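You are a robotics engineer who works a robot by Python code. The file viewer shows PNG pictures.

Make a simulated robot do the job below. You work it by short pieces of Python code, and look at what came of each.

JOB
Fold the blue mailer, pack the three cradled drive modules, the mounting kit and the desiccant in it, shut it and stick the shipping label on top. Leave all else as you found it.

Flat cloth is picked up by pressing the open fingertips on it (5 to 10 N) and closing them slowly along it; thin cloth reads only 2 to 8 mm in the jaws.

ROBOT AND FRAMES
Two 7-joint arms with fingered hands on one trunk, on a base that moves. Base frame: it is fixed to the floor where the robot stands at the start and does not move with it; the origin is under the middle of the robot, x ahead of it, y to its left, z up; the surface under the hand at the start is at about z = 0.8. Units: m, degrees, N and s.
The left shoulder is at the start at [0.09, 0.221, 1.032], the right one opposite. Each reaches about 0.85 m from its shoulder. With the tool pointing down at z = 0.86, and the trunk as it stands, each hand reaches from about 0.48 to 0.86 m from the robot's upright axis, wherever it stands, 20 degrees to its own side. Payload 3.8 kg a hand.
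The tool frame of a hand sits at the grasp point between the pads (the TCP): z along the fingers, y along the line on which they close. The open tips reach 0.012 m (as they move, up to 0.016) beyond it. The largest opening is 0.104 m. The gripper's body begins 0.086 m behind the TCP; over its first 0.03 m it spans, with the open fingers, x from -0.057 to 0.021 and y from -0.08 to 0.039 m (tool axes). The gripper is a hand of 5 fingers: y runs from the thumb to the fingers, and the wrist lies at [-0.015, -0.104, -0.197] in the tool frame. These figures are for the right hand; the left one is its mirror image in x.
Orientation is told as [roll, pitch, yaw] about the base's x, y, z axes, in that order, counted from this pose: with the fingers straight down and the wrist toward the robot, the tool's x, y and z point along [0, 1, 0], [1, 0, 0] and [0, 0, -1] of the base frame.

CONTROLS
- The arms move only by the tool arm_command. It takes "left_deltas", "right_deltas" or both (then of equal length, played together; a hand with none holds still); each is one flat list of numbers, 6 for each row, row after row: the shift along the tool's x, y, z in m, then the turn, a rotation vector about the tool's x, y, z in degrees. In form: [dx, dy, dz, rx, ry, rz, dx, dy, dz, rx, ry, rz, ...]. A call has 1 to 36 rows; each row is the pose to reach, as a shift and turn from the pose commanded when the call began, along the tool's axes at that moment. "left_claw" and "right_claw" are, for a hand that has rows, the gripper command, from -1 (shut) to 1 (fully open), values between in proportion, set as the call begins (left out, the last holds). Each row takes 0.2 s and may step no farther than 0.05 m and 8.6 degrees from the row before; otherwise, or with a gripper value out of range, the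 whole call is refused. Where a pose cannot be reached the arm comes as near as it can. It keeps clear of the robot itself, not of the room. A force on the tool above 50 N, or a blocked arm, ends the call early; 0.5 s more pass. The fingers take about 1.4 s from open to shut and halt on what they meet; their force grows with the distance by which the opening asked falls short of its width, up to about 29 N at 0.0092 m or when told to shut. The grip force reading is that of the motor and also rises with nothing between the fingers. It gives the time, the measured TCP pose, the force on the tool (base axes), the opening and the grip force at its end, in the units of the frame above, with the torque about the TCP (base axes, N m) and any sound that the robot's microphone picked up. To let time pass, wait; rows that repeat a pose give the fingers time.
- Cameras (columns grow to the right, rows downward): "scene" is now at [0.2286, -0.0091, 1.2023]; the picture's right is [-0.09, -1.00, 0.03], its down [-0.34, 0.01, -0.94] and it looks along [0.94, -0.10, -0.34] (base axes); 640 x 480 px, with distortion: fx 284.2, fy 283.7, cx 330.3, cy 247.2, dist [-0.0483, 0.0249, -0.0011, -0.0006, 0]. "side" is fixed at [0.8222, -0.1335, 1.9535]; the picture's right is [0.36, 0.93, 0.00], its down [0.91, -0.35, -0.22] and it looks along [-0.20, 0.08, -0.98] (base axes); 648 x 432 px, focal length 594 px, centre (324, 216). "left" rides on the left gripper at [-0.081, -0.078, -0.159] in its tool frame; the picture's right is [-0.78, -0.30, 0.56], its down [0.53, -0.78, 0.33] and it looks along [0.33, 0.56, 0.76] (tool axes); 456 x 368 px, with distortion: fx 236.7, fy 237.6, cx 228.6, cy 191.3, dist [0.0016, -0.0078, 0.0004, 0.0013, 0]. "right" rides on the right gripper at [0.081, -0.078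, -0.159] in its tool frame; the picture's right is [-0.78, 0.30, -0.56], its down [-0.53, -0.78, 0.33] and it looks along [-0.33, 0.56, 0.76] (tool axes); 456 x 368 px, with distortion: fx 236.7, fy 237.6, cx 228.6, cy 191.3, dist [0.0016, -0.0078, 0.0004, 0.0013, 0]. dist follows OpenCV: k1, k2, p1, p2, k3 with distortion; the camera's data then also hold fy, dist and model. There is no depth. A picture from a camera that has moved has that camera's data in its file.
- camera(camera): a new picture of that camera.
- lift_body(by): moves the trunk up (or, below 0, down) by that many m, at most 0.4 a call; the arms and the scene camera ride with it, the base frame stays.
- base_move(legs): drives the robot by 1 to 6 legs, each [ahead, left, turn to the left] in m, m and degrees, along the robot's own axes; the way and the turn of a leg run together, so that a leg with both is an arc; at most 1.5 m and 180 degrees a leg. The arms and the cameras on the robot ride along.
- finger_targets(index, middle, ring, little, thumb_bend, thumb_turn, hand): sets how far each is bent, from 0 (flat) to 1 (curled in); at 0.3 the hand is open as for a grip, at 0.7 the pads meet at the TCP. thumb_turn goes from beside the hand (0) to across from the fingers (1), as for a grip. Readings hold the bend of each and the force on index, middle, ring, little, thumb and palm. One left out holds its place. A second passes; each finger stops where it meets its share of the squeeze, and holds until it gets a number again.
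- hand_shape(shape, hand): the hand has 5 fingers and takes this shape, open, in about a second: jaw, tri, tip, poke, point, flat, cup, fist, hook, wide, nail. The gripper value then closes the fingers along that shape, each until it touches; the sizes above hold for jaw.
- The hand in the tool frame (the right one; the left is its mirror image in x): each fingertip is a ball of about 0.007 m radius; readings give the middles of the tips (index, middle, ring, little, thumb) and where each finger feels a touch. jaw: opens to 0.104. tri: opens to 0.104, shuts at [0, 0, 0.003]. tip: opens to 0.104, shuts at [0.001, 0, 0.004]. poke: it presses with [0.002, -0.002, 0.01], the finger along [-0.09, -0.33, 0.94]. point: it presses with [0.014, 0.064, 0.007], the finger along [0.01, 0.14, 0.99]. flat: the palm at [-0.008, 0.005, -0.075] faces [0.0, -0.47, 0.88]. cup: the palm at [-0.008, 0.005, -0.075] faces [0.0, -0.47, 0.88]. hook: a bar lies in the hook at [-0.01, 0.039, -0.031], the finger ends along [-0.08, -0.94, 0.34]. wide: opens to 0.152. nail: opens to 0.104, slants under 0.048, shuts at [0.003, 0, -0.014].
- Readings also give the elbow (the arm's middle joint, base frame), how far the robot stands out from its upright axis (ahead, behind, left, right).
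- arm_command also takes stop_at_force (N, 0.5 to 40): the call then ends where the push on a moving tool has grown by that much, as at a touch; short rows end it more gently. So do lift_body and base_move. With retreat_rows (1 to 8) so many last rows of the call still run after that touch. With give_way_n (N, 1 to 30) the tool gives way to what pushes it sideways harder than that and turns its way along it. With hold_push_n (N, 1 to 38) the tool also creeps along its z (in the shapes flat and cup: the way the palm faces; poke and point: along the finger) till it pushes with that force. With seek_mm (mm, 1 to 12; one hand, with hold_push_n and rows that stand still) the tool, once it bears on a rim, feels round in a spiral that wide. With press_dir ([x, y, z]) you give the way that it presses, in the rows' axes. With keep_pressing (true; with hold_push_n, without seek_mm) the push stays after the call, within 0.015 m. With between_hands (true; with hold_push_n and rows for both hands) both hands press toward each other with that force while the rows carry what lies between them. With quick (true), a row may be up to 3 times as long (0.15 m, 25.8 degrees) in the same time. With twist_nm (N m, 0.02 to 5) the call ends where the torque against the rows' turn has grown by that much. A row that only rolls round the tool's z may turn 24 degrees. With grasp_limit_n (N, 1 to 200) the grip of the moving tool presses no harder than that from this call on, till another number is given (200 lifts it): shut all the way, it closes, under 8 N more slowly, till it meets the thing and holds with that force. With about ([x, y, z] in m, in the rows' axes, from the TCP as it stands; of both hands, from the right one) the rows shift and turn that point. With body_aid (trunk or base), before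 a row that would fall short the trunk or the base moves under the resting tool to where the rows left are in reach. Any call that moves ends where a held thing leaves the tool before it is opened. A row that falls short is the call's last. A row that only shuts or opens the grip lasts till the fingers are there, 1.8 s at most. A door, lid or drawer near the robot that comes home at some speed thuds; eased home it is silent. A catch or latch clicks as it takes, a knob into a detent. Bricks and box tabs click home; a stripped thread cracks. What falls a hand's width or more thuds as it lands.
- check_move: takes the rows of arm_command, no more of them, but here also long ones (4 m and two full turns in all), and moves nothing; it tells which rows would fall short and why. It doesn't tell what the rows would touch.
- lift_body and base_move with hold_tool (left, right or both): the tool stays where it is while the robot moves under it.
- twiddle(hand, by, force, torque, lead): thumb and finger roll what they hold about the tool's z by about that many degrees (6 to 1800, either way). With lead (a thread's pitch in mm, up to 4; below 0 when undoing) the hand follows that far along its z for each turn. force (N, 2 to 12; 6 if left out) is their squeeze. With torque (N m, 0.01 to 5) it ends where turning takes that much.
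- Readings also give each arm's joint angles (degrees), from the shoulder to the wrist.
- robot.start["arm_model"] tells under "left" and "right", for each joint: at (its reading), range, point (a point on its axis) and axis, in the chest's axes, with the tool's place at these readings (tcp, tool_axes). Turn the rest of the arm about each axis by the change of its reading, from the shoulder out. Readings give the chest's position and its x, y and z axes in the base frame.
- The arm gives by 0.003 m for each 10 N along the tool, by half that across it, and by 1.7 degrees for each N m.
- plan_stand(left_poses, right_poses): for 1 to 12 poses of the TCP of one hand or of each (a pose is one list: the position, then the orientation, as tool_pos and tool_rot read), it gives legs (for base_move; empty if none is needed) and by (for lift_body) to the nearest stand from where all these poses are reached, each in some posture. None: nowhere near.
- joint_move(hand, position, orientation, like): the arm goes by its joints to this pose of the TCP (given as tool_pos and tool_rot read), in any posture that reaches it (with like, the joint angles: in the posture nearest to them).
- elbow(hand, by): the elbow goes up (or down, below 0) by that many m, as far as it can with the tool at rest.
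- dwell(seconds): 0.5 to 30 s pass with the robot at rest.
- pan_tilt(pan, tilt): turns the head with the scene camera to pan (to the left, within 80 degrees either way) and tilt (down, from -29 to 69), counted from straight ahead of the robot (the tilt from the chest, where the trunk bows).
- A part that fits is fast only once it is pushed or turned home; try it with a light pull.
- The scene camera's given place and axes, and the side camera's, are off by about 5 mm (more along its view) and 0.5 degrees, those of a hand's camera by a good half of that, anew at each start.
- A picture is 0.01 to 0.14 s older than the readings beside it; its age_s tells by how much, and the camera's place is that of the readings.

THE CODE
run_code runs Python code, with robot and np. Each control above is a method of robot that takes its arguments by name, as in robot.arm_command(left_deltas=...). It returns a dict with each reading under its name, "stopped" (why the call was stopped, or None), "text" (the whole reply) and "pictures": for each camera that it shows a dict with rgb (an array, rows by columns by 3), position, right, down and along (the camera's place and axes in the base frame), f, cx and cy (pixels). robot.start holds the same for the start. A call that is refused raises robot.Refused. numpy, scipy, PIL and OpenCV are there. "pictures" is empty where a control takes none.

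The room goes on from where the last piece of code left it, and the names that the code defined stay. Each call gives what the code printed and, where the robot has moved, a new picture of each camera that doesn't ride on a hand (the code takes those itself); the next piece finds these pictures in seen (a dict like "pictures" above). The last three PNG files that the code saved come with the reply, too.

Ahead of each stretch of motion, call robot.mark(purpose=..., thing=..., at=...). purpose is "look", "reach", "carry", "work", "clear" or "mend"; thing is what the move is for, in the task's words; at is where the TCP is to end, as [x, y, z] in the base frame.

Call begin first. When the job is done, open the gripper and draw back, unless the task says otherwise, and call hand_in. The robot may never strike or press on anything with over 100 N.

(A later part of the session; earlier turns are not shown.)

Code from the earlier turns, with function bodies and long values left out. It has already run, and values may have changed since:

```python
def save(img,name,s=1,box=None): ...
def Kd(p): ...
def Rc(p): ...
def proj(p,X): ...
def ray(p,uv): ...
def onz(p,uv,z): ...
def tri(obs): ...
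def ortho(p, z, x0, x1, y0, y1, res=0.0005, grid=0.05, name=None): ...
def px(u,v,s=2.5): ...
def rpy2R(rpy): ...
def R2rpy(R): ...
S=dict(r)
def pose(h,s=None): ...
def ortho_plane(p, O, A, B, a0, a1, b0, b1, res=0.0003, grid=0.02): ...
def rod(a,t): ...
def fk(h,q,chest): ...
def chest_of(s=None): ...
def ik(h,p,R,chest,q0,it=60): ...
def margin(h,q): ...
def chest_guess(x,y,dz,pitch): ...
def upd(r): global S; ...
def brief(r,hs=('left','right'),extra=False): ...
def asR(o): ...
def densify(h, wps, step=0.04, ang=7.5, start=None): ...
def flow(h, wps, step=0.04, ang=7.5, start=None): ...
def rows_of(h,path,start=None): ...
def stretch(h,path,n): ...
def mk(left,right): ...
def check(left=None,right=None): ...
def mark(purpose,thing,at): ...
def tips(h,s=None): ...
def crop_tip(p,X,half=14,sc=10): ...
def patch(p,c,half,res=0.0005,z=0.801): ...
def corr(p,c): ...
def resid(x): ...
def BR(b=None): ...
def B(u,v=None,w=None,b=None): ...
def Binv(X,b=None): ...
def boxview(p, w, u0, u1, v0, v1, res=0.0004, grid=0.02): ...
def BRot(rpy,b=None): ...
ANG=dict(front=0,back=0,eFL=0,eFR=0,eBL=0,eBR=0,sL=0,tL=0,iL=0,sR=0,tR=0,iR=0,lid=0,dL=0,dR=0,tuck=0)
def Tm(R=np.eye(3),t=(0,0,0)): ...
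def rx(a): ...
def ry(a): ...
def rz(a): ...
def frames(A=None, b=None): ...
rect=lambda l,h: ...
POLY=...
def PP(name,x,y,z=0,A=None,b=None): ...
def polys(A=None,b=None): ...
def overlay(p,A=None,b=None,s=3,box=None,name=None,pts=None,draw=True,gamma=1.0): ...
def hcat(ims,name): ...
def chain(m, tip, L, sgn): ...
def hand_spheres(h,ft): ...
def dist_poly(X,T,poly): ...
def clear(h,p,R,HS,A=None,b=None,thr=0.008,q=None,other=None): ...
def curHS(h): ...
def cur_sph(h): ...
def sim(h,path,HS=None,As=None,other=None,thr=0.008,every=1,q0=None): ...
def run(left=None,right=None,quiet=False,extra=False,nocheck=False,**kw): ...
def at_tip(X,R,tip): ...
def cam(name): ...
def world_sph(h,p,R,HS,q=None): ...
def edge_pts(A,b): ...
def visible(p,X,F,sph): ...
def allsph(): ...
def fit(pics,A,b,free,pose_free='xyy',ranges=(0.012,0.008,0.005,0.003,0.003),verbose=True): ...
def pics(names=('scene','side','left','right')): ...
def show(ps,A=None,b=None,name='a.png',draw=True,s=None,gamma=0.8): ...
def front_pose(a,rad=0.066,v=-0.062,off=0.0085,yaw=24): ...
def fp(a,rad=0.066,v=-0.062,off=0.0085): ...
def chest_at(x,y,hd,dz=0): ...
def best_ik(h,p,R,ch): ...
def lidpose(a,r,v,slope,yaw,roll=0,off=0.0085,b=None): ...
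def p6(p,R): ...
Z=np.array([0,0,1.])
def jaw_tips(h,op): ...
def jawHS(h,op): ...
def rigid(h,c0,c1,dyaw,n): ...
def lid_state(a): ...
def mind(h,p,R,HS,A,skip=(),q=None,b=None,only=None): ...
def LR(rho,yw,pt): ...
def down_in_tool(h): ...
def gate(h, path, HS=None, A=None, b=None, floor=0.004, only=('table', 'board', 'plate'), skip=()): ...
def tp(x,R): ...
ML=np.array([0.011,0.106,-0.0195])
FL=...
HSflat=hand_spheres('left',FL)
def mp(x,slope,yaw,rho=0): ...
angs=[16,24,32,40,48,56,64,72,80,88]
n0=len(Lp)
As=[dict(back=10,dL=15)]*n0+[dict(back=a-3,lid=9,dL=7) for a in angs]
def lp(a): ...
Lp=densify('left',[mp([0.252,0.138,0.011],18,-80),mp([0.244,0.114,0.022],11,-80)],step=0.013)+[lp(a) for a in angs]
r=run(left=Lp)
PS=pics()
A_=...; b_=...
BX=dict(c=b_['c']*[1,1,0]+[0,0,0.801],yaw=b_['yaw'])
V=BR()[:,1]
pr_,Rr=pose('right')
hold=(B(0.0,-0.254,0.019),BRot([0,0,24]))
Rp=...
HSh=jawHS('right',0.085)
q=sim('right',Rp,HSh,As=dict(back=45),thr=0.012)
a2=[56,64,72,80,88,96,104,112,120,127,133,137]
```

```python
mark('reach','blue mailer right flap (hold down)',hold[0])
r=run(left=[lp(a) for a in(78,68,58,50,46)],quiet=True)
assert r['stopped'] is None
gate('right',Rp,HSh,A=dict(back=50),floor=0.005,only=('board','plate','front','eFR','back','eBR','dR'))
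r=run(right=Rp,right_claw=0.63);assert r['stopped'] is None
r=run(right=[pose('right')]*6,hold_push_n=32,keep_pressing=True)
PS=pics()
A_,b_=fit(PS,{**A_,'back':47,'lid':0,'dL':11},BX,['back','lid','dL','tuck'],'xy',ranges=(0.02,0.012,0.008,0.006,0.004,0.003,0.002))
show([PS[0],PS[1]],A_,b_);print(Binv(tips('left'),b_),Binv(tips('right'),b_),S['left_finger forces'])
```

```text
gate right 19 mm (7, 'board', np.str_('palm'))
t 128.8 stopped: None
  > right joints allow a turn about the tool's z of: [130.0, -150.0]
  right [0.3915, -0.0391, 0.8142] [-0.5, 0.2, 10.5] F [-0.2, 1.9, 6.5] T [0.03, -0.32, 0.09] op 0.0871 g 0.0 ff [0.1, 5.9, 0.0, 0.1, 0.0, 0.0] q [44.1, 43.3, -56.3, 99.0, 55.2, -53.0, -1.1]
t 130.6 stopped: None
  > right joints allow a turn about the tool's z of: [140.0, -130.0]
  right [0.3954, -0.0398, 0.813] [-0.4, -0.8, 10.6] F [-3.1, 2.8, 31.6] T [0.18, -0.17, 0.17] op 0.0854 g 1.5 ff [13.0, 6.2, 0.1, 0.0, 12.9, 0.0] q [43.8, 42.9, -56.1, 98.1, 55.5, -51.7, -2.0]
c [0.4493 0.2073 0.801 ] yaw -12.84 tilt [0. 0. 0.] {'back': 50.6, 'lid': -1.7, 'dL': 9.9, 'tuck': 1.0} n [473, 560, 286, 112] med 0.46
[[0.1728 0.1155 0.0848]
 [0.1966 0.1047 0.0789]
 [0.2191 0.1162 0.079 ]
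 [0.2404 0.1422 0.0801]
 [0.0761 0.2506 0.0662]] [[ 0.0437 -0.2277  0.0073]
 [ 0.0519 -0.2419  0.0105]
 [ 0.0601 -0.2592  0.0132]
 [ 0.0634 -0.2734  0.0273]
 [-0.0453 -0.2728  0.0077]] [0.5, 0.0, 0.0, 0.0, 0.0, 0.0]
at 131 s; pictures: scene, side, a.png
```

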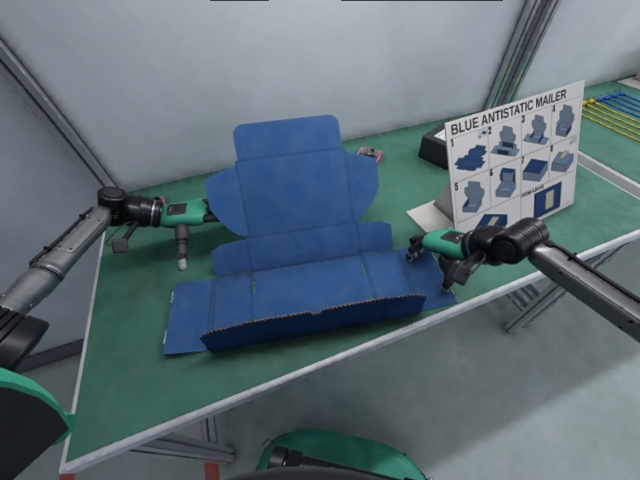

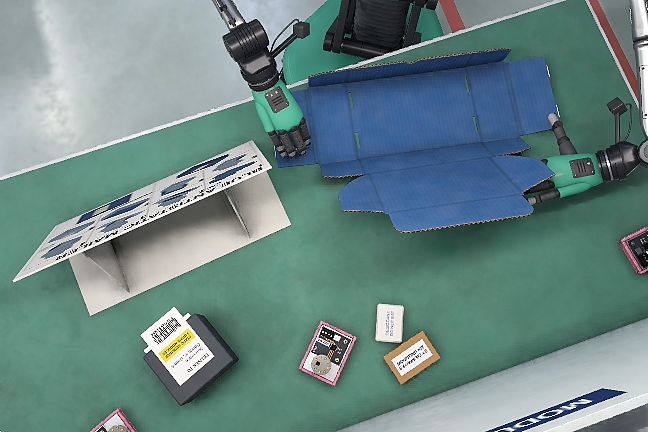

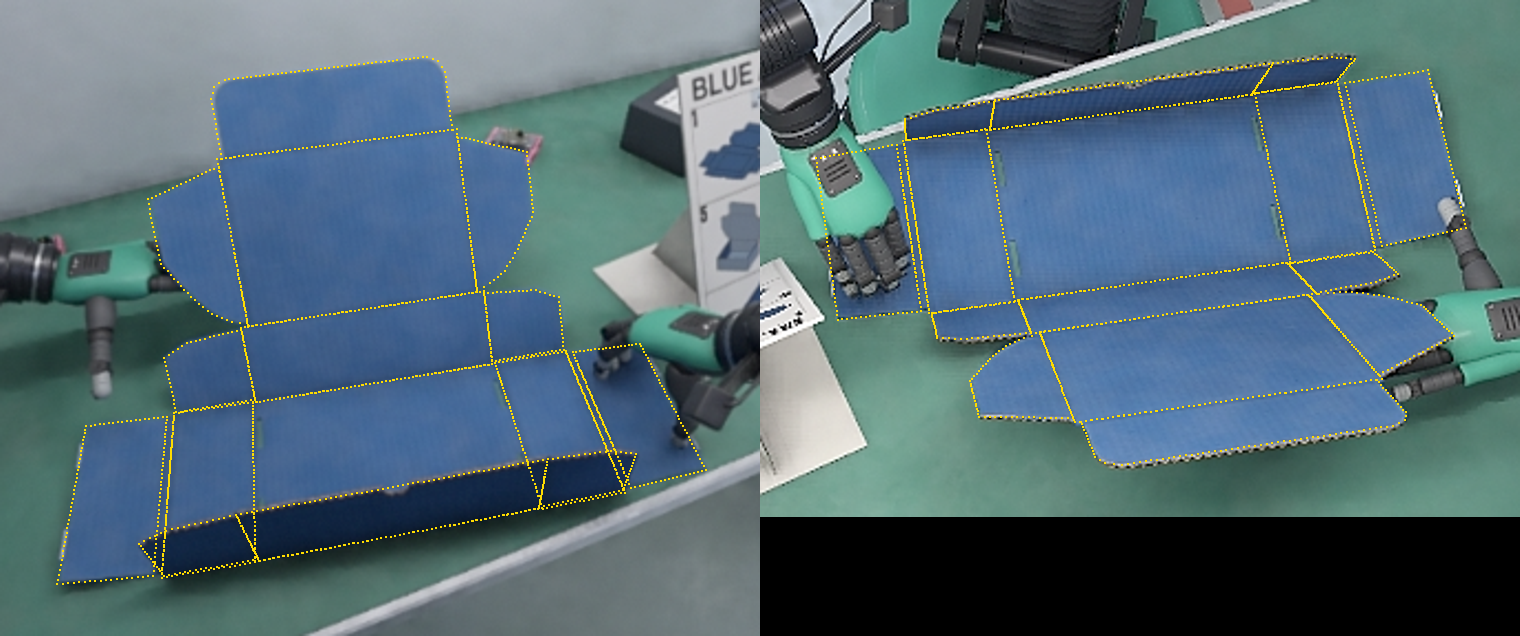

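```python
BX=dict(b_);U=BR()[:,0];V=BR()[:,1]
a2=[56,66,76,86,96,105,114,122,129,134,137]
mark('work','blue mailer back wall',lp(137)[0])
r=run(left=[lp(a) for a in a2]);brief(r,['right'])
PS=pics()
A_,b_=fit(PS,{**A_,'back':134,'lid':7,'dL':13},BX,['back','lid','dL','tuck'],'xy',ranges=(0.025,0.02,0.012,0.008,0.006,0.004,0.003,0.002))
show([PS[0],PS[1]],A_,b_);print(Binv(tips('left'),b_))
```

```text
t 133.6 stopped: None
  > left joints allow a turn about the tool's z of: [130.0, -40.0]
  left [0.5118, 0.3958, 0.839] [-0.2, -16.6, -102.6] F [0.5, 0.5, 1.8] T [-0.17, 0.1, 0.1] op 0.151 g 1.1 ff [2.4, 0.1, 0.0, 0.0, 0.0, 0.0] q [-33.0, 67.9, 16.8, 106.6, 122.3, -54.9, -84.1]
t 133.6 stopped: None
  > left joints allow a turn about the tool's z of: [130.0, -40.0]
  right [0.3956, -0.0399, 0.8128] [-0.5, -0.7, 10.6] F [-2.0, 2.2, 31.9] T [0.1, 0.0, 0.09] op 0.0841 g 0.9 ff [8.4, 8.5, 0.1, 0.0, 13.9, 0.1] q [43.9, 42.7, -56.2, 97.9, 55.5, -51.8, -2.1]
c [0.4489 0.2075 0.801 ] yaw -12.60 tilt [0. 0. 0.] {'back': 131.9, 'lid': 6.0, 'dL': 10.6, 'tuck': 4.8} n [333, 233, 279, 135] med 0.45
[[ 0.0052  0.1114  0.0923]
 [ 0.0312  0.1002  0.0882]
 [ 0.0541  0.111   0.0882]
 [ 0.076   0.136   0.0931]
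 [-0.0859  0.2487  0.0986]]
at 134 s; pictures: scene, side, a.png
```

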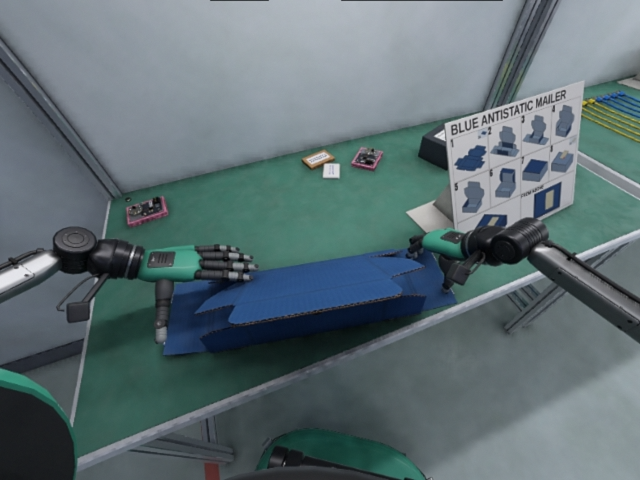

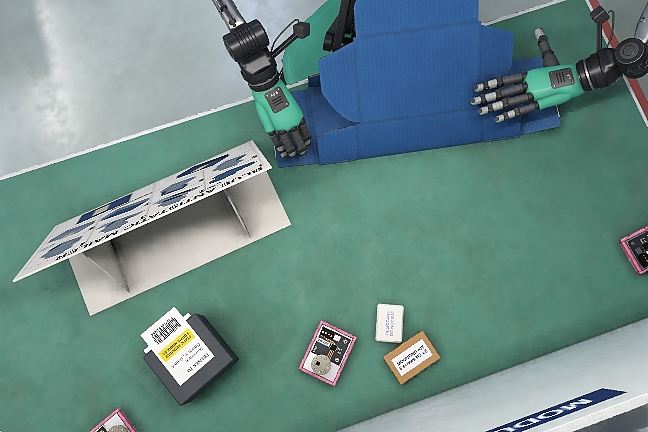

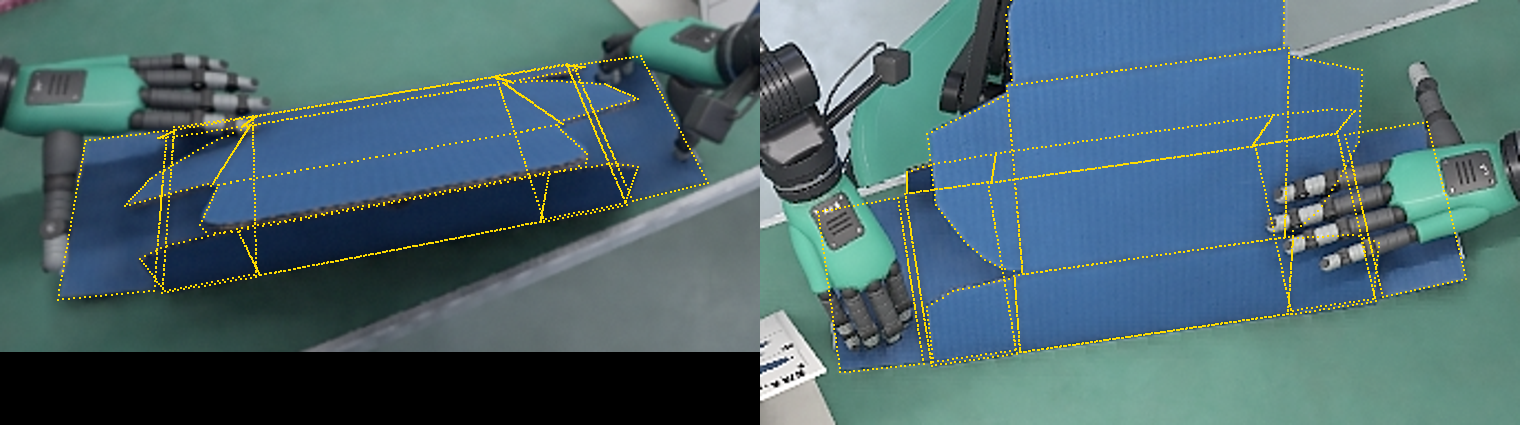

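```python
BX=dict(b_)
r=run(left=[lp(a) for a in(140,140,132,120,108,96,86,78,76)])
PS=pics()
A_,b_=fit(PS,{**A_,'back':87,'lid':0,'dL':10,'tuck':1},BX,['back','lid','dL','tuck','front','eBL','eFL'],'xy',ranges=(0.025,0.02,0.012,0.008,0.006,0.004,0.003,0.002))
show([PS[0],PS[1]],A_,b_);print(Binv(tips('left'),b_))
```

```text
t 136.8 stopped: None
  > left joints allow a turn about the tool's z of: [100.0, -100.0]
  left [0.6212, 0.3657, 0.8493] [-0.1, -23.8, -102.8] F [0.5, -0.2, 0.2] T [-0.01, 0.05, 0.03] op 0.1521 g 0.1 ff [0.0, 0.0, 0.0, 0.0, 0.0, 0.0] q [14.4, 60.2, -13.6, 76.7, 123.8, -70.5, -89.3]
c [0.449  0.2072 0.801 ] yaw -12.66 tilt [0. 0. 0.] {'back': 89.6, 'lid': 1.8, 'dL': 10.2, 'tuck': 0.7, 'front': 94.2, 'eBL': -0.6, 'eFL': -0.9} n [505, 462, 346, 114] med 0.47
[[0.1221 0.1138 0.111 ]
 [0.1446 0.1024 0.108 ]
 [0.1668 0.1128 0.109 ]
 [0.1888 0.1382 0.1107]
 [0.027  0.251  0.1018]]
at 137 s; pictures: scene, side, a.png
```

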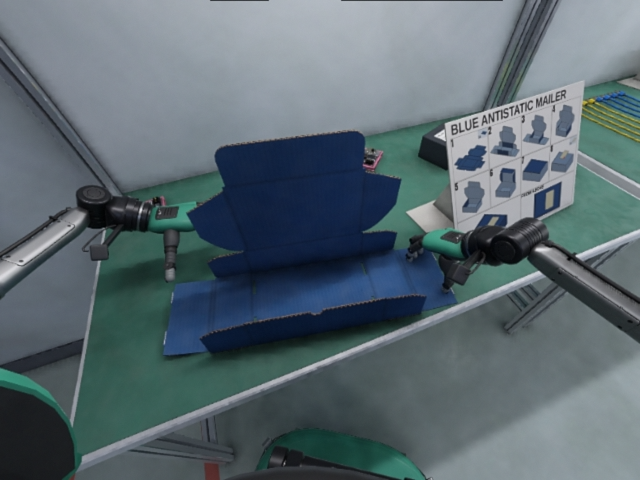

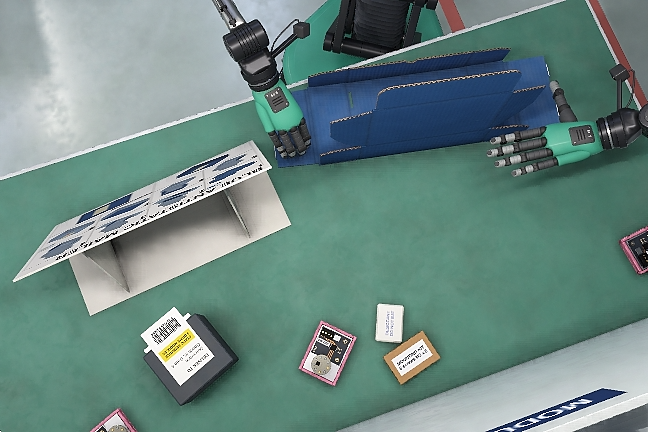

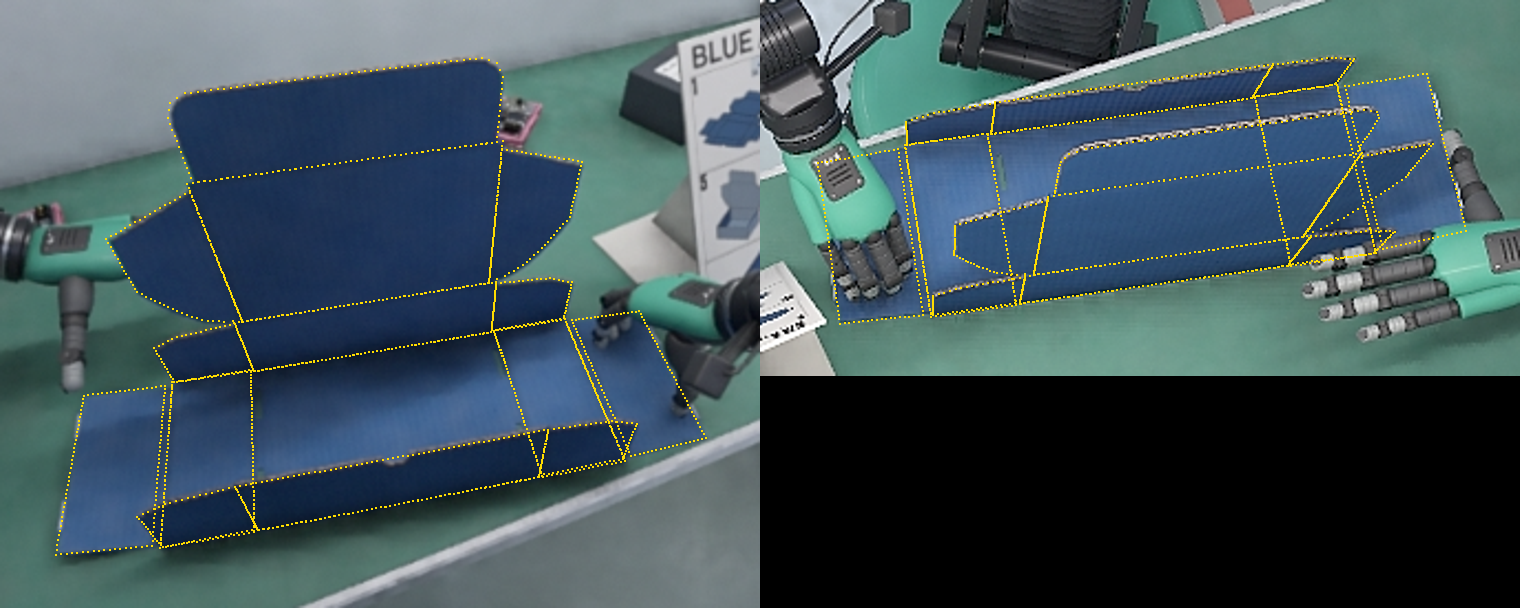

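```python
BX=dict(b_);U=BR()[:,0];V=BR()[:,1];ANG.update(front=94.2,back=89.6,lid=1.8,dL=10.2,sL=1.5,iL=5.5)
def touch(h,R,HS,name,xy,lead,A,gap=0.0):
    # pose with the lead point over panel point xy, backed off along the outer normal till the hand just touches the panel
    T=frames(A)[name];n=-T[:3,2];X=(T@np.array([*xy,0,1]))[:3]
    p=at_tip(X,R,lead);lo,hi=0.0,0.09
    C=HS[0]@R.T
    ss=np.arange(0.09,-0.002,-0.0005)
    for s in ss:
        d=dist_poly(p+n*s+C,T,POLY[name])-HS[1]-0.0005
        if d.min()<=0:break
    return p+n*(s+gap),R,HS[2][d.argmin()]
def ear_path(h,name,es,yaw,slope,rho,w,HS,lead,g=1):
    out=[];sg=np.sign(POLY[name][2,1])
    for e in es:
        R=BRot([0,np.interp(e,*slope)-28,np.interp(e,*yaw)])
        p,R,tag=touch(h,R,HS,name,(np.interp(e,*rho),sg*np.interp(e,*w)),lead,{name:e});out.append((p,R));print(e,tag,end='; ')
    print();return out
es=[0,12,24,36,48,60,72,84,96,108,118,127,135]
EB=ear_path('left','eBL',es,([0,40,135],[-98,-98,-52]),([0,135],[36,44]),([0,45,90,135],[0.040,0.048,0.060,0.060]),([0,135],[0.022,0.028]),HSflat,ML)
sim('left',EB,HSflat,As=[{'eBL':e} for e in es],thr=0.012)
print([round(float(np.linalg.norm(EB[i+1][0]-EB[i][0])),3) for i in range(len(EB)-1)])
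```

```text
0 index2; 12 index3; 24 index3; 36 index3; 48 index3; 60 index3; 72 index3; 84 middle3; 96 middle3; 108 middle3; 118 middle3; 127 middle3; 135 middle3; 
0 [0.117 0.273 0.018] e0 j6:43 index1-eBL:2 index2-eBL:0 index3-eBL:0
1 [0.105 0.28  0.02 ] e0 j6:46 index1-eBL:6 index2-eBL:1 index3-eBL:0
2 [0.091 0.282 0.022] e0 j6:50 index1-eBL:10 index2-eBL:1 index3-eBL:0
3 [0.075 0.281 0.024] e0 j4:47 index2-eBL:2 index3-eBL:0 middle3-eBL:10
4 [0.055 0.277 0.026] e0 j4:41 index2-eBL:2 index3-eBL:0 middle3-eBL:7
5 [0.031 0.269 0.028] e0 j4:33 index2-eBL:2 index3-eBL:0 middle3-eBL:4
6 [0.01  0.256 0.03 ] e0 j4:26 index2-eBL:2 index3-eBL:0 middle3-eBL:2
7 [-0.008  0.241  0.032] e0 j4:21 index2-eBL:3 index3-eBL:2 middle2-eBL:11 middle3-eBL:0
8 [-0.022  0.225  0.034] e0 j4:16 index2-eBL:6 index3-eBL:4 middle2-eBL:11 middle3-eBL:0 ring3-eBL:11
9 [-0.03   0.207  0.036] e0 j4:13 index2-eBL:8 index3-eBL:6 middle2-eBL:11 middle3-eBL:0 ring3-eBL:9
10 [-0.035  0.191  0.037] e0 j4:11 index2-eBL:9 index3-eBL:8 middle2-eBL:11 middle3-eBL:0 ring3-eBL:7
11 [-0.038  0.178  0.039] e0 j4:9 index2-eBL:11 index3-eBL:10 middle2-eBL:11 middle3-eBL:0 ring3-eBL:5
12 [-0.038  0.166  0.04 ] e0 j4:9 index2-eBL:12 index3-eBL:11 middle2-eBL:11 middle3-eBL:0 ring3-eBL:4
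[0.014, 0.015, 0.015, 0.021, 0.025, 0.025, 0.024, 0.021, 0.02, 0.016, 0.014, 0.012]
at 137 s; pictures: none, as the robot has not moved
```

```python
EB=ear_path('left','eBL',es,([0,40,135],[-98,-98,-60]),([0,135],[36,40]),([0,45,90,135],[0.040,0.048,0.060,0.062]),([0,135],[0.022,0.028]),HSflat,ML)
p0,R0_=EB[0]
Lp=flow('left',[(p0+U*0.022+Z*0.04+V*0.005,R0_),(p0+U*0.008,R0_)],step=0.03)
gate('left',Lp,HSflat,floor=0.003,only=None)
back_off=[(EB[i][0]+V*0.002,EB[i][1]) for i in(10,8,6)]
back_off[-1]=(EB[6][0]+V*0.01,EB[8][1])
mark('work','blue mailer rear left ear',EB[-1][0])
r=run(left=Lp+EB+[EB[-1]]);brief(r,['right'])
PS=pics()
A_,b_=fit(PS,{'eBL':135},BX,['back','lid','eBL'],'xy',ranges=(0.015,0.012,0.008,0.006,0.004,0.003,0.002))
show([PS[0],PS[2]],A_,b_)
```

```text
0 index2; 12 index3; 24 index3; 36 index3; 48 index3; 60 index3; 72 index3; 84 middle3; 96 middle3; 108 middle3; 118 middle3; 127 middle3; 135 middle3; 
gate left 8 mm (5, 'eBL', np.str_('index2'))
t 141.2 stopped: None
  > left joints allow a turn about the tool's z of: [150.0, 0.0]
  left [0.4562, 0.3819, 0.8358] [0.2, 12.0, -72.5] F [-1.0, 0.2, 0.8] T [-0.02, -0.02, 0.0] op 0.1518 g 0.1 ff [0.0, 0.0, 1.1, 0.0, 0.1, 0.0] q [-34.1, 146.1, -13.3, 133.3, 141.9, 12.1, -33.3]
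t 141.2 stopped: None
  > left joints allow a turn about the tool's z of: [150.0, 0.0]
  right [0.3957, -0.04, 0.8127] [-0.6, -0.7, 10.6] F [-3.0, 2.6, 32.3] T [0.12, -0.01, 0.1] op 0.0841 g 1.2 ff [9.2, 9.0, 0.1, 0.1, 14.8, 0.1] q [43.8, 42.7, -56.2, 97.9, 55.4, -51.7, -2.0]
c [0.4488 0.2073 0.801 ] yaw -12.55 tilt [0. 0. 0.] {'back': 83.6, 'lid': 1.9, 'eBL': 127.7} n [452, 450, 97, 108] med 0.48
at 141 s; pictures: scene, side, a.png
```

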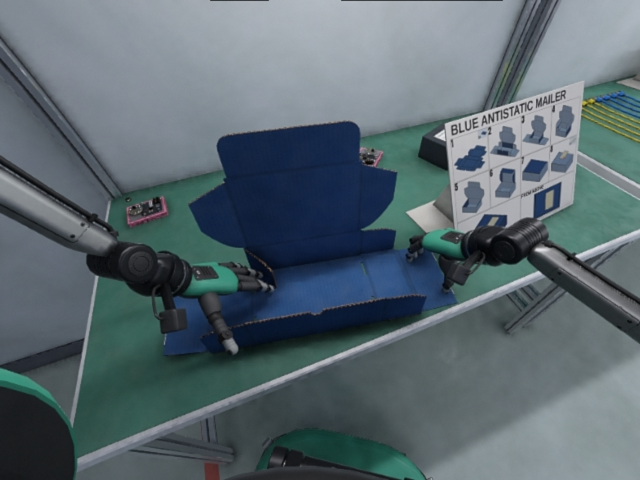

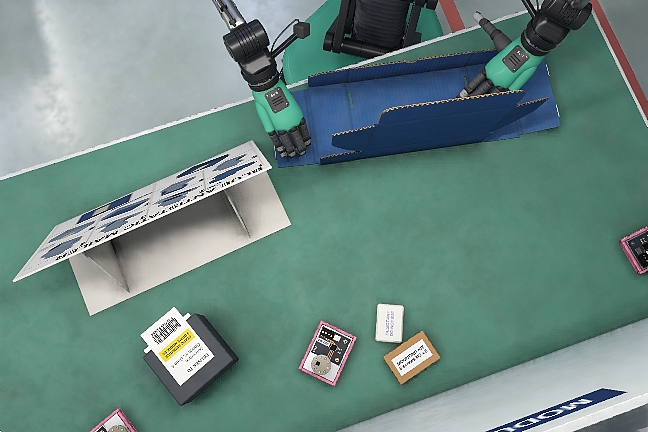

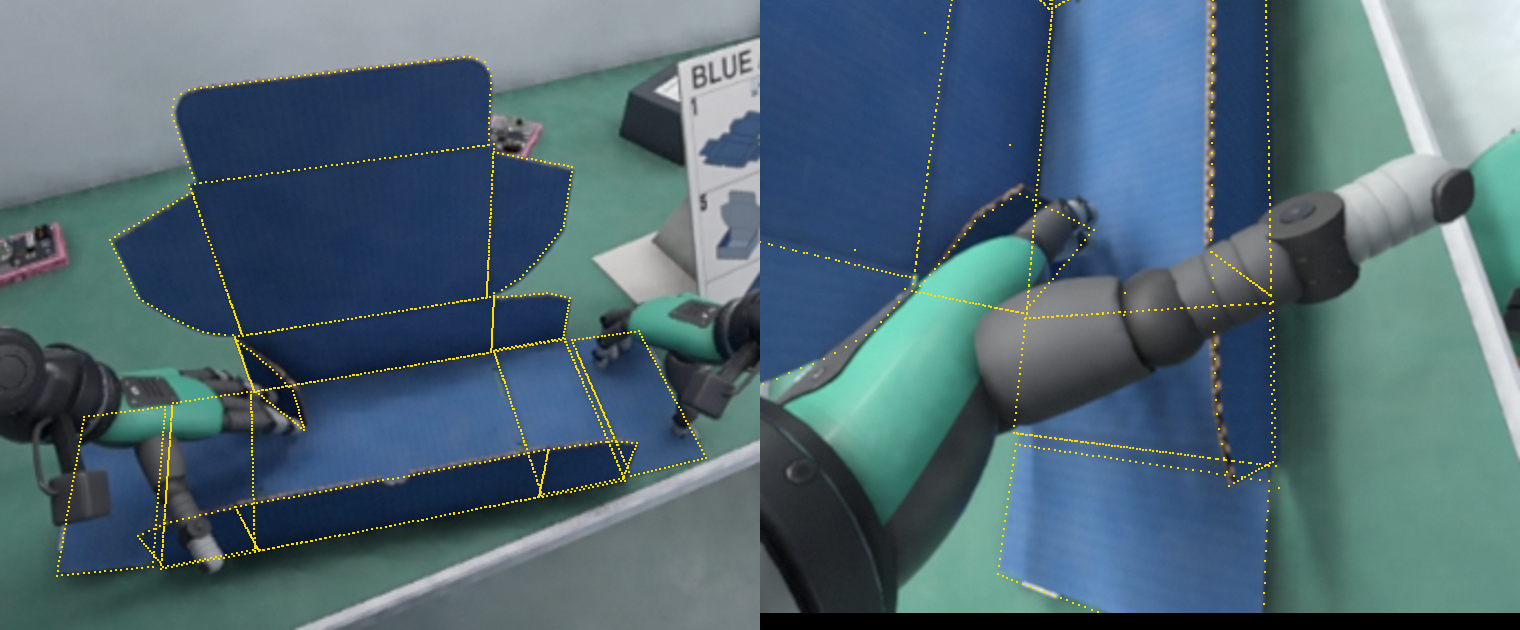

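```python
pl,Rl=pose('left');n=frames({'eBL':132})['eBL'][:3,2]
Lp=[(pl+n*0.006,Rl)]*2+densify('left',[(pl-n*0.03+V*0.005,Rl),(pl-n*0.035+V*0.045+Z*0.02,Rl)],step=0.02)
mark('clear','blue mailer rear left ear',Lp[-1][0])
gate('left',Lp[3:],HSflat,floor=0.003,only=('front','eFL','lid','dL','sL','iL','table'))
r=run(left=Lp)
PS=pics()
A_,b_=fit(PS,{'eBL':88},BX,['back','lid','eBL'],'xy',ranges=(0.015,0.012,0.008,0.006,0.004,0.003,0.002))
show([PS[0],PS[2]],A_,b_)
```

```text
gate left 26 mm (0, 'table', np.str_('middle3'))
t 143.1 stopped: None
  > left joints allow a turn about the tool's z of: [190.0, -20.0]
  left [0.4492, 0.458, 0.8537] [0.1, 11.9, -72.6] F [0.2, 0.4, 0.1] T [-0.04, -0.02, 0.02] op 0.1518 g 0.1 ff [0.0, 0.0, 0.0, 0.1, 0.1, 0.0] q [-12.4, 133.7, -35.7, 137.2, 126.1, 2.9, -36.1]
c [0.4496 0.2068 0.801 ] yaw -12.69 tilt [0. 0. 0.] {'back': 72.7, 'lid': 25.5, 'eBL': 95.8} n [385, 446, 132, 112] med 0.47
at 143 s; pictures: scene, side, a.png
```

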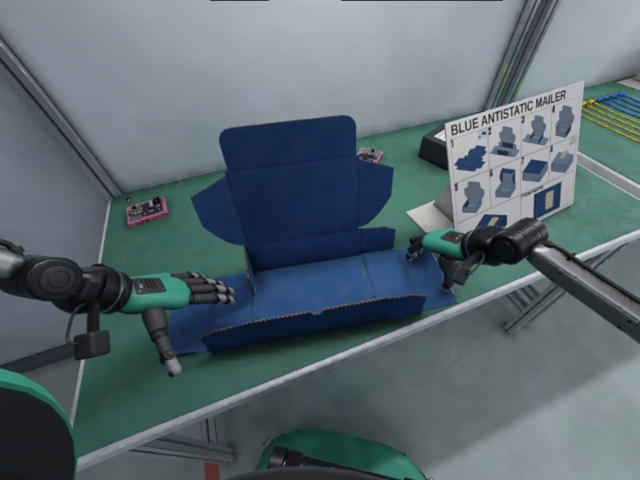

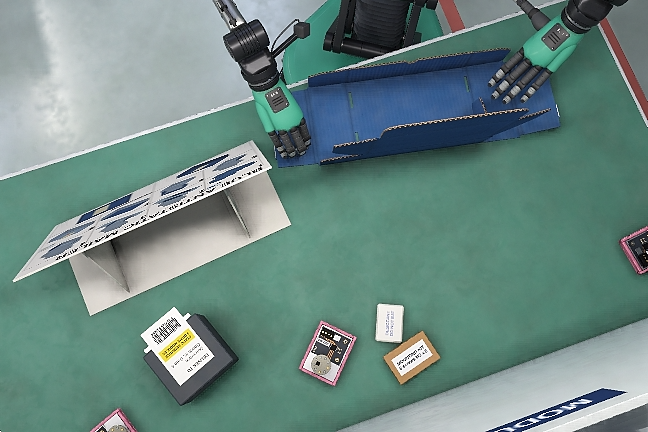

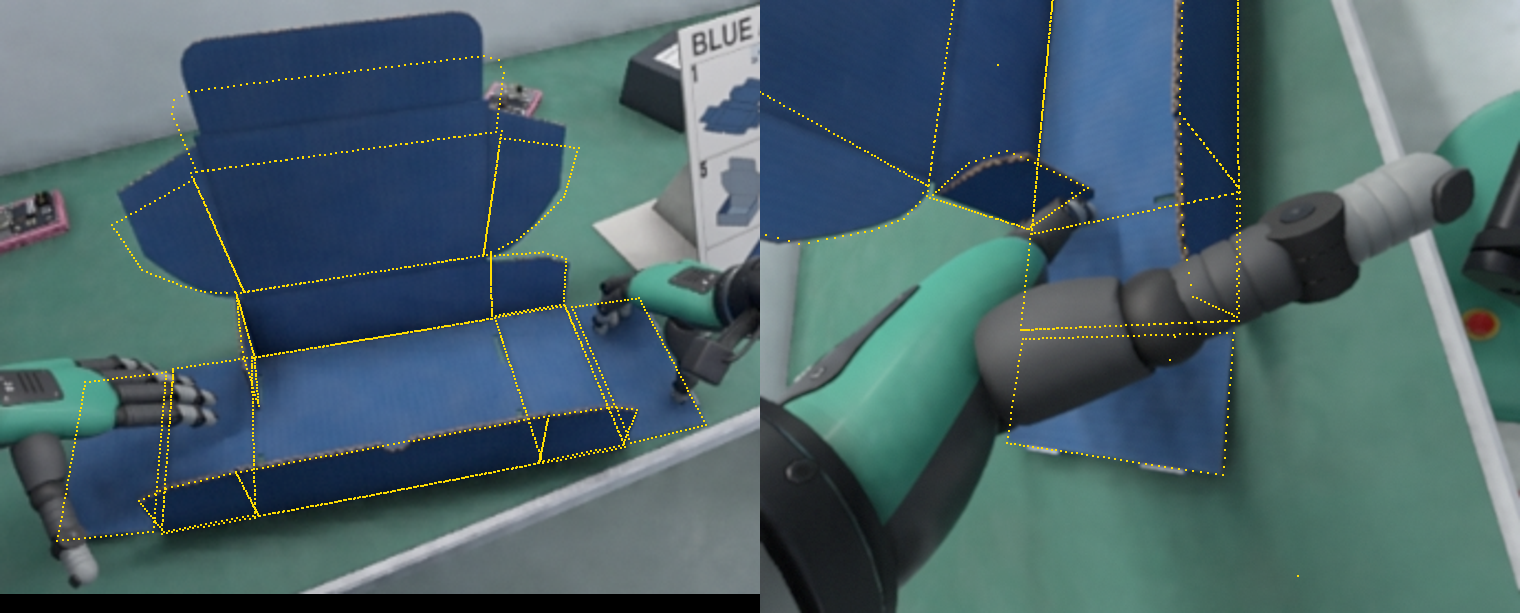

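```python
def fit2(PS,A,b,free,starts,pose_free='xy',ranges=(0.01,0.007,0.005,0.003,0.002)):
    out=[]
    for s in starts:
        A2,b2=fit(PS,{**A,**s},b,free,pose_free,ranges=ranges);out.append((A2,b2))
    return out
o=fit2(PS,dict(eBL=88),BX,['back','lid','eBL','front'],[dict(back=81),dict(back=78,eBL=84)])
A_,b_=o[0];show([PS[0],PS[1]],A_,b_);show([PS[2],PS[3]],A_,b_,'b.png')
```

```text
c [0.4497 0.207  0.801 ] yaw -12.65 tilt [0. 0. 0.] {'back': 78.1, 'lid': 6.6, 'eBL': 93.4, 'front': 93.9} n [509, 493, 135, 109] med 0.48
c [0.4495 0.2069 0.801 ] yaw -12.67 tilt [0. 0. 0.] {'back': 72.8, 'lid': 9.6, 'eBL': 82.3, 'front': 94.1} n [519, 515, 111, 111] med 0.47
at 143 s; pictures: a.png, b.png
```

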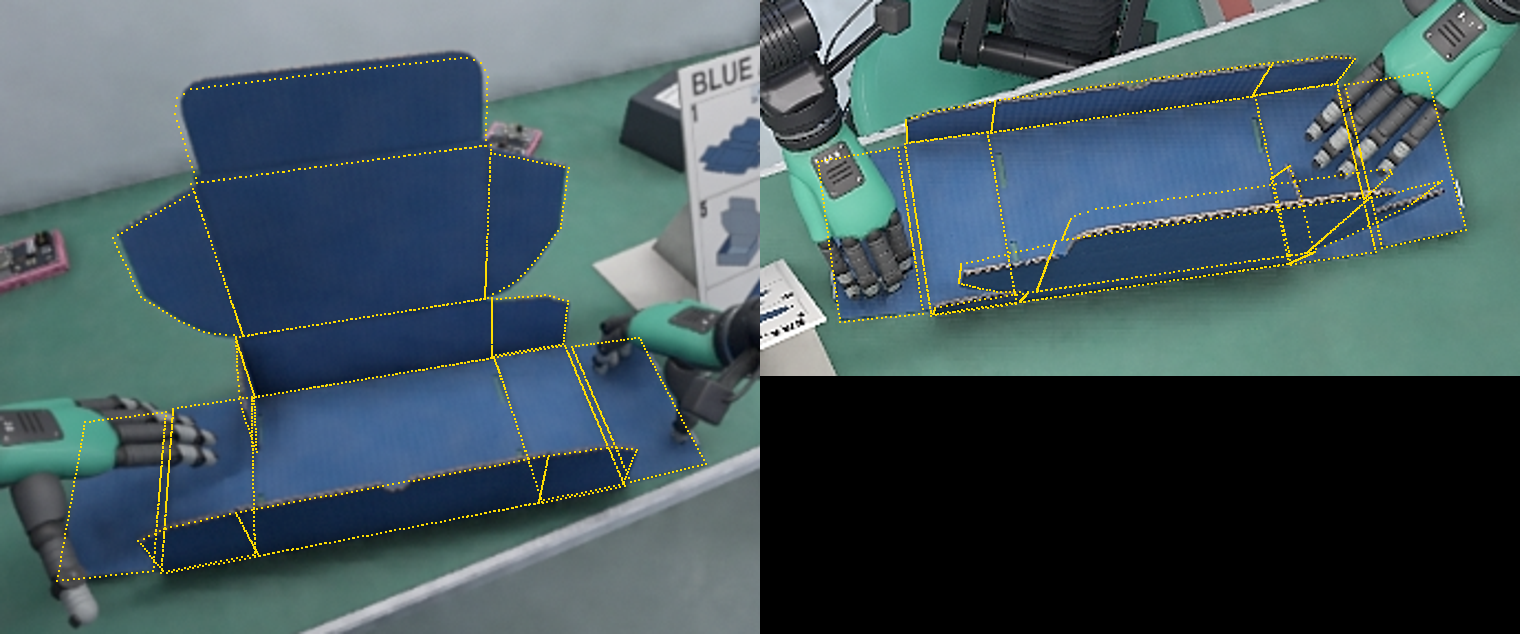

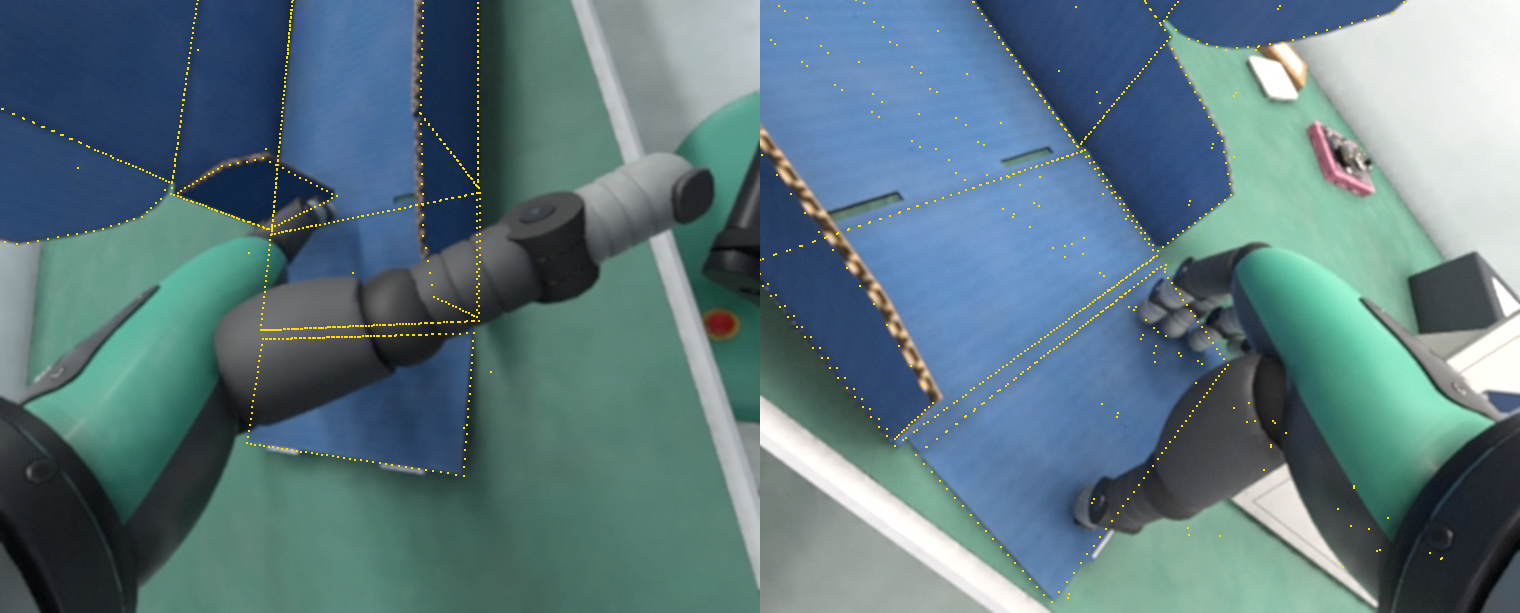

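```python
PS=pics()
o=fit2(PS,dict(eBL=88,lid=1.5,tuck=0.7),BX,['back','eBL'],[dict(back=79),dict(back=82,eBL=84),dict(back=76,eBL=92)])
A_,b_=fit(PS,o[0][0],o[0][1],['back','lid','eBL','tuck','dL','dR'],'xy',ranges=(0.004,0.003,0.002))
show([PS[0],PS[1]],A_,b_);print(S['clock'])
```

```text
c [0.4496 0.2069 0.801 ] yaw -12.69 tilt [0. 0. 0.] {'back': 78.7, 'eBL': 93.3} n [553, 492, 134, 109] med 0.47
c [0.4497 0.2069 0.801 ] yaw -12.67 tilt [0. 0. 0.] {'back': 79.5, 'eBL': 93.3} n [556, 492, 138, 109] med 0.47
c [0.4496 0.2069 0.801 ] yaw -12.69 tilt [0. 0. 0.] {'back': 78.7, 'eBL': 93.7} n [552, 493, 134, 109] med 0.47
c [0.4496 0.2069 0.801 ] yaw -12.69 tilt [0. 0. 0.] {'back': 78.1, 'lid': 2.1, 'eBL': 93.3, 'tuck': 0.8, 'dL': 11.8, 'dR': 1.6} n [550, 493, 135, 109] med 0.47
143.1
at 143 s; pictures: a.png
```

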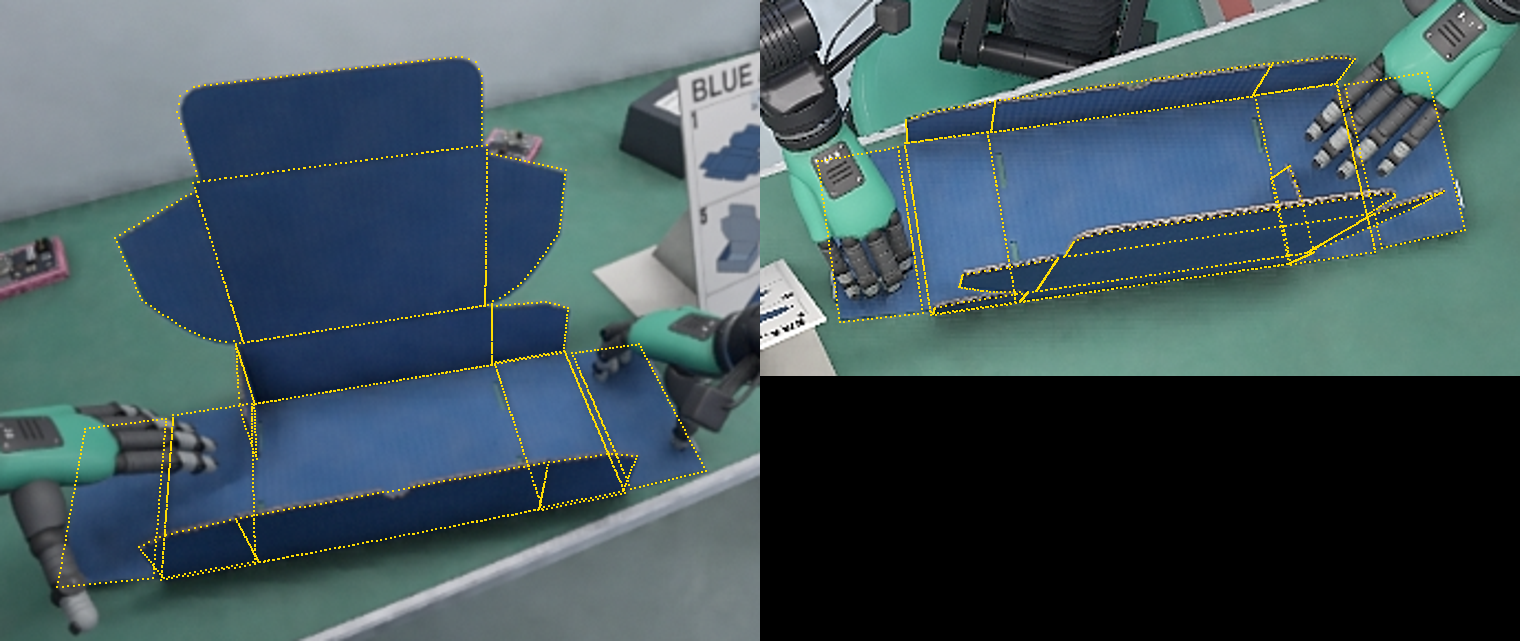

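```python
BX=dict(b_);ANG.update(back=79,eBL=93,dL=11,lid=2)
def leg_to(x,y,hd):
    x0,y0,h0=S['robot x, y, heading'];dh=hd-h0;d=rz(-(h0+dh/2))[:2,:2]@np.array([x-x0,y-y0]);k=1 if abs(dh)<1e-3 else np.radians(dh/2)/np.sin(np.radians(dh/2))
    return [float(d[0]*k),float(d[1]*k),float(dh)]
mark('reach','blue mailer front left ear',pose('left')[0])
r=upd(robot.base_move(legs=[leg_to(-0.05,0.30,-16)],hold_tool='both'));brief(r);print(r['robot x, y, heading'],r['left_elbow'])
r=upd(robot.pan_tilt(pan=4,tilt=44))
PS=pics()
A_,b_=fit(PS,{},BX,['back','lid','eBL','front','sL','iL'],'xy',ranges=(0.012,0.008,0.005,0.003,0.002))
show([PS[0],PS[2]],A_,b_);print(Binv(PP('iL',0.076,0,0,A_,b_),b_))
```

```text
t 146.7 stopped: None
  left [0.4498, 0.4585, 0.8564] [0.2, 12.1, -72.1] F [0.5, -0.4, 0.3] T [0.0, 0.0, 0.06] op 0.1518 g 0.0 ff [0.0, 0.0, 0.0, 0.1, 0.1, 0.0] q [-46.0, 127.6, 15.8, 105.9, 130.5, -25.0, -44.9]
  right [0.3963, -0.0391, 0.8129] [-0.3, -1.0, 10.7] F [-3.6, 0.8, 31.8] T [0.14, -0.29, 0.02] op 0.0836 g 0.6 ff [11.2, 8.7, 0.1, 0.0, 10.6, 0.0] q [37.6, 53.0, -49.3, 100.2, 49.8, -49.0, 13.1]
[-0.0487, 0.2987, -15.7] [0.2619, 0.6779, 1.291]
c [0.4494 0.207  0.801 ] yaw -12.68 tilt [0. 0. 0.] {'back': 72.7, 'lid': 9.7, 'eBL': 96.7, 'front': 94.4, 'sL': 0.7, 'iL': 8.5} n [525, 512, 117, 100] med 0.46
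[0.     0.2885 0.0142]
at 148 s; pictures: scene, side, a.png
```

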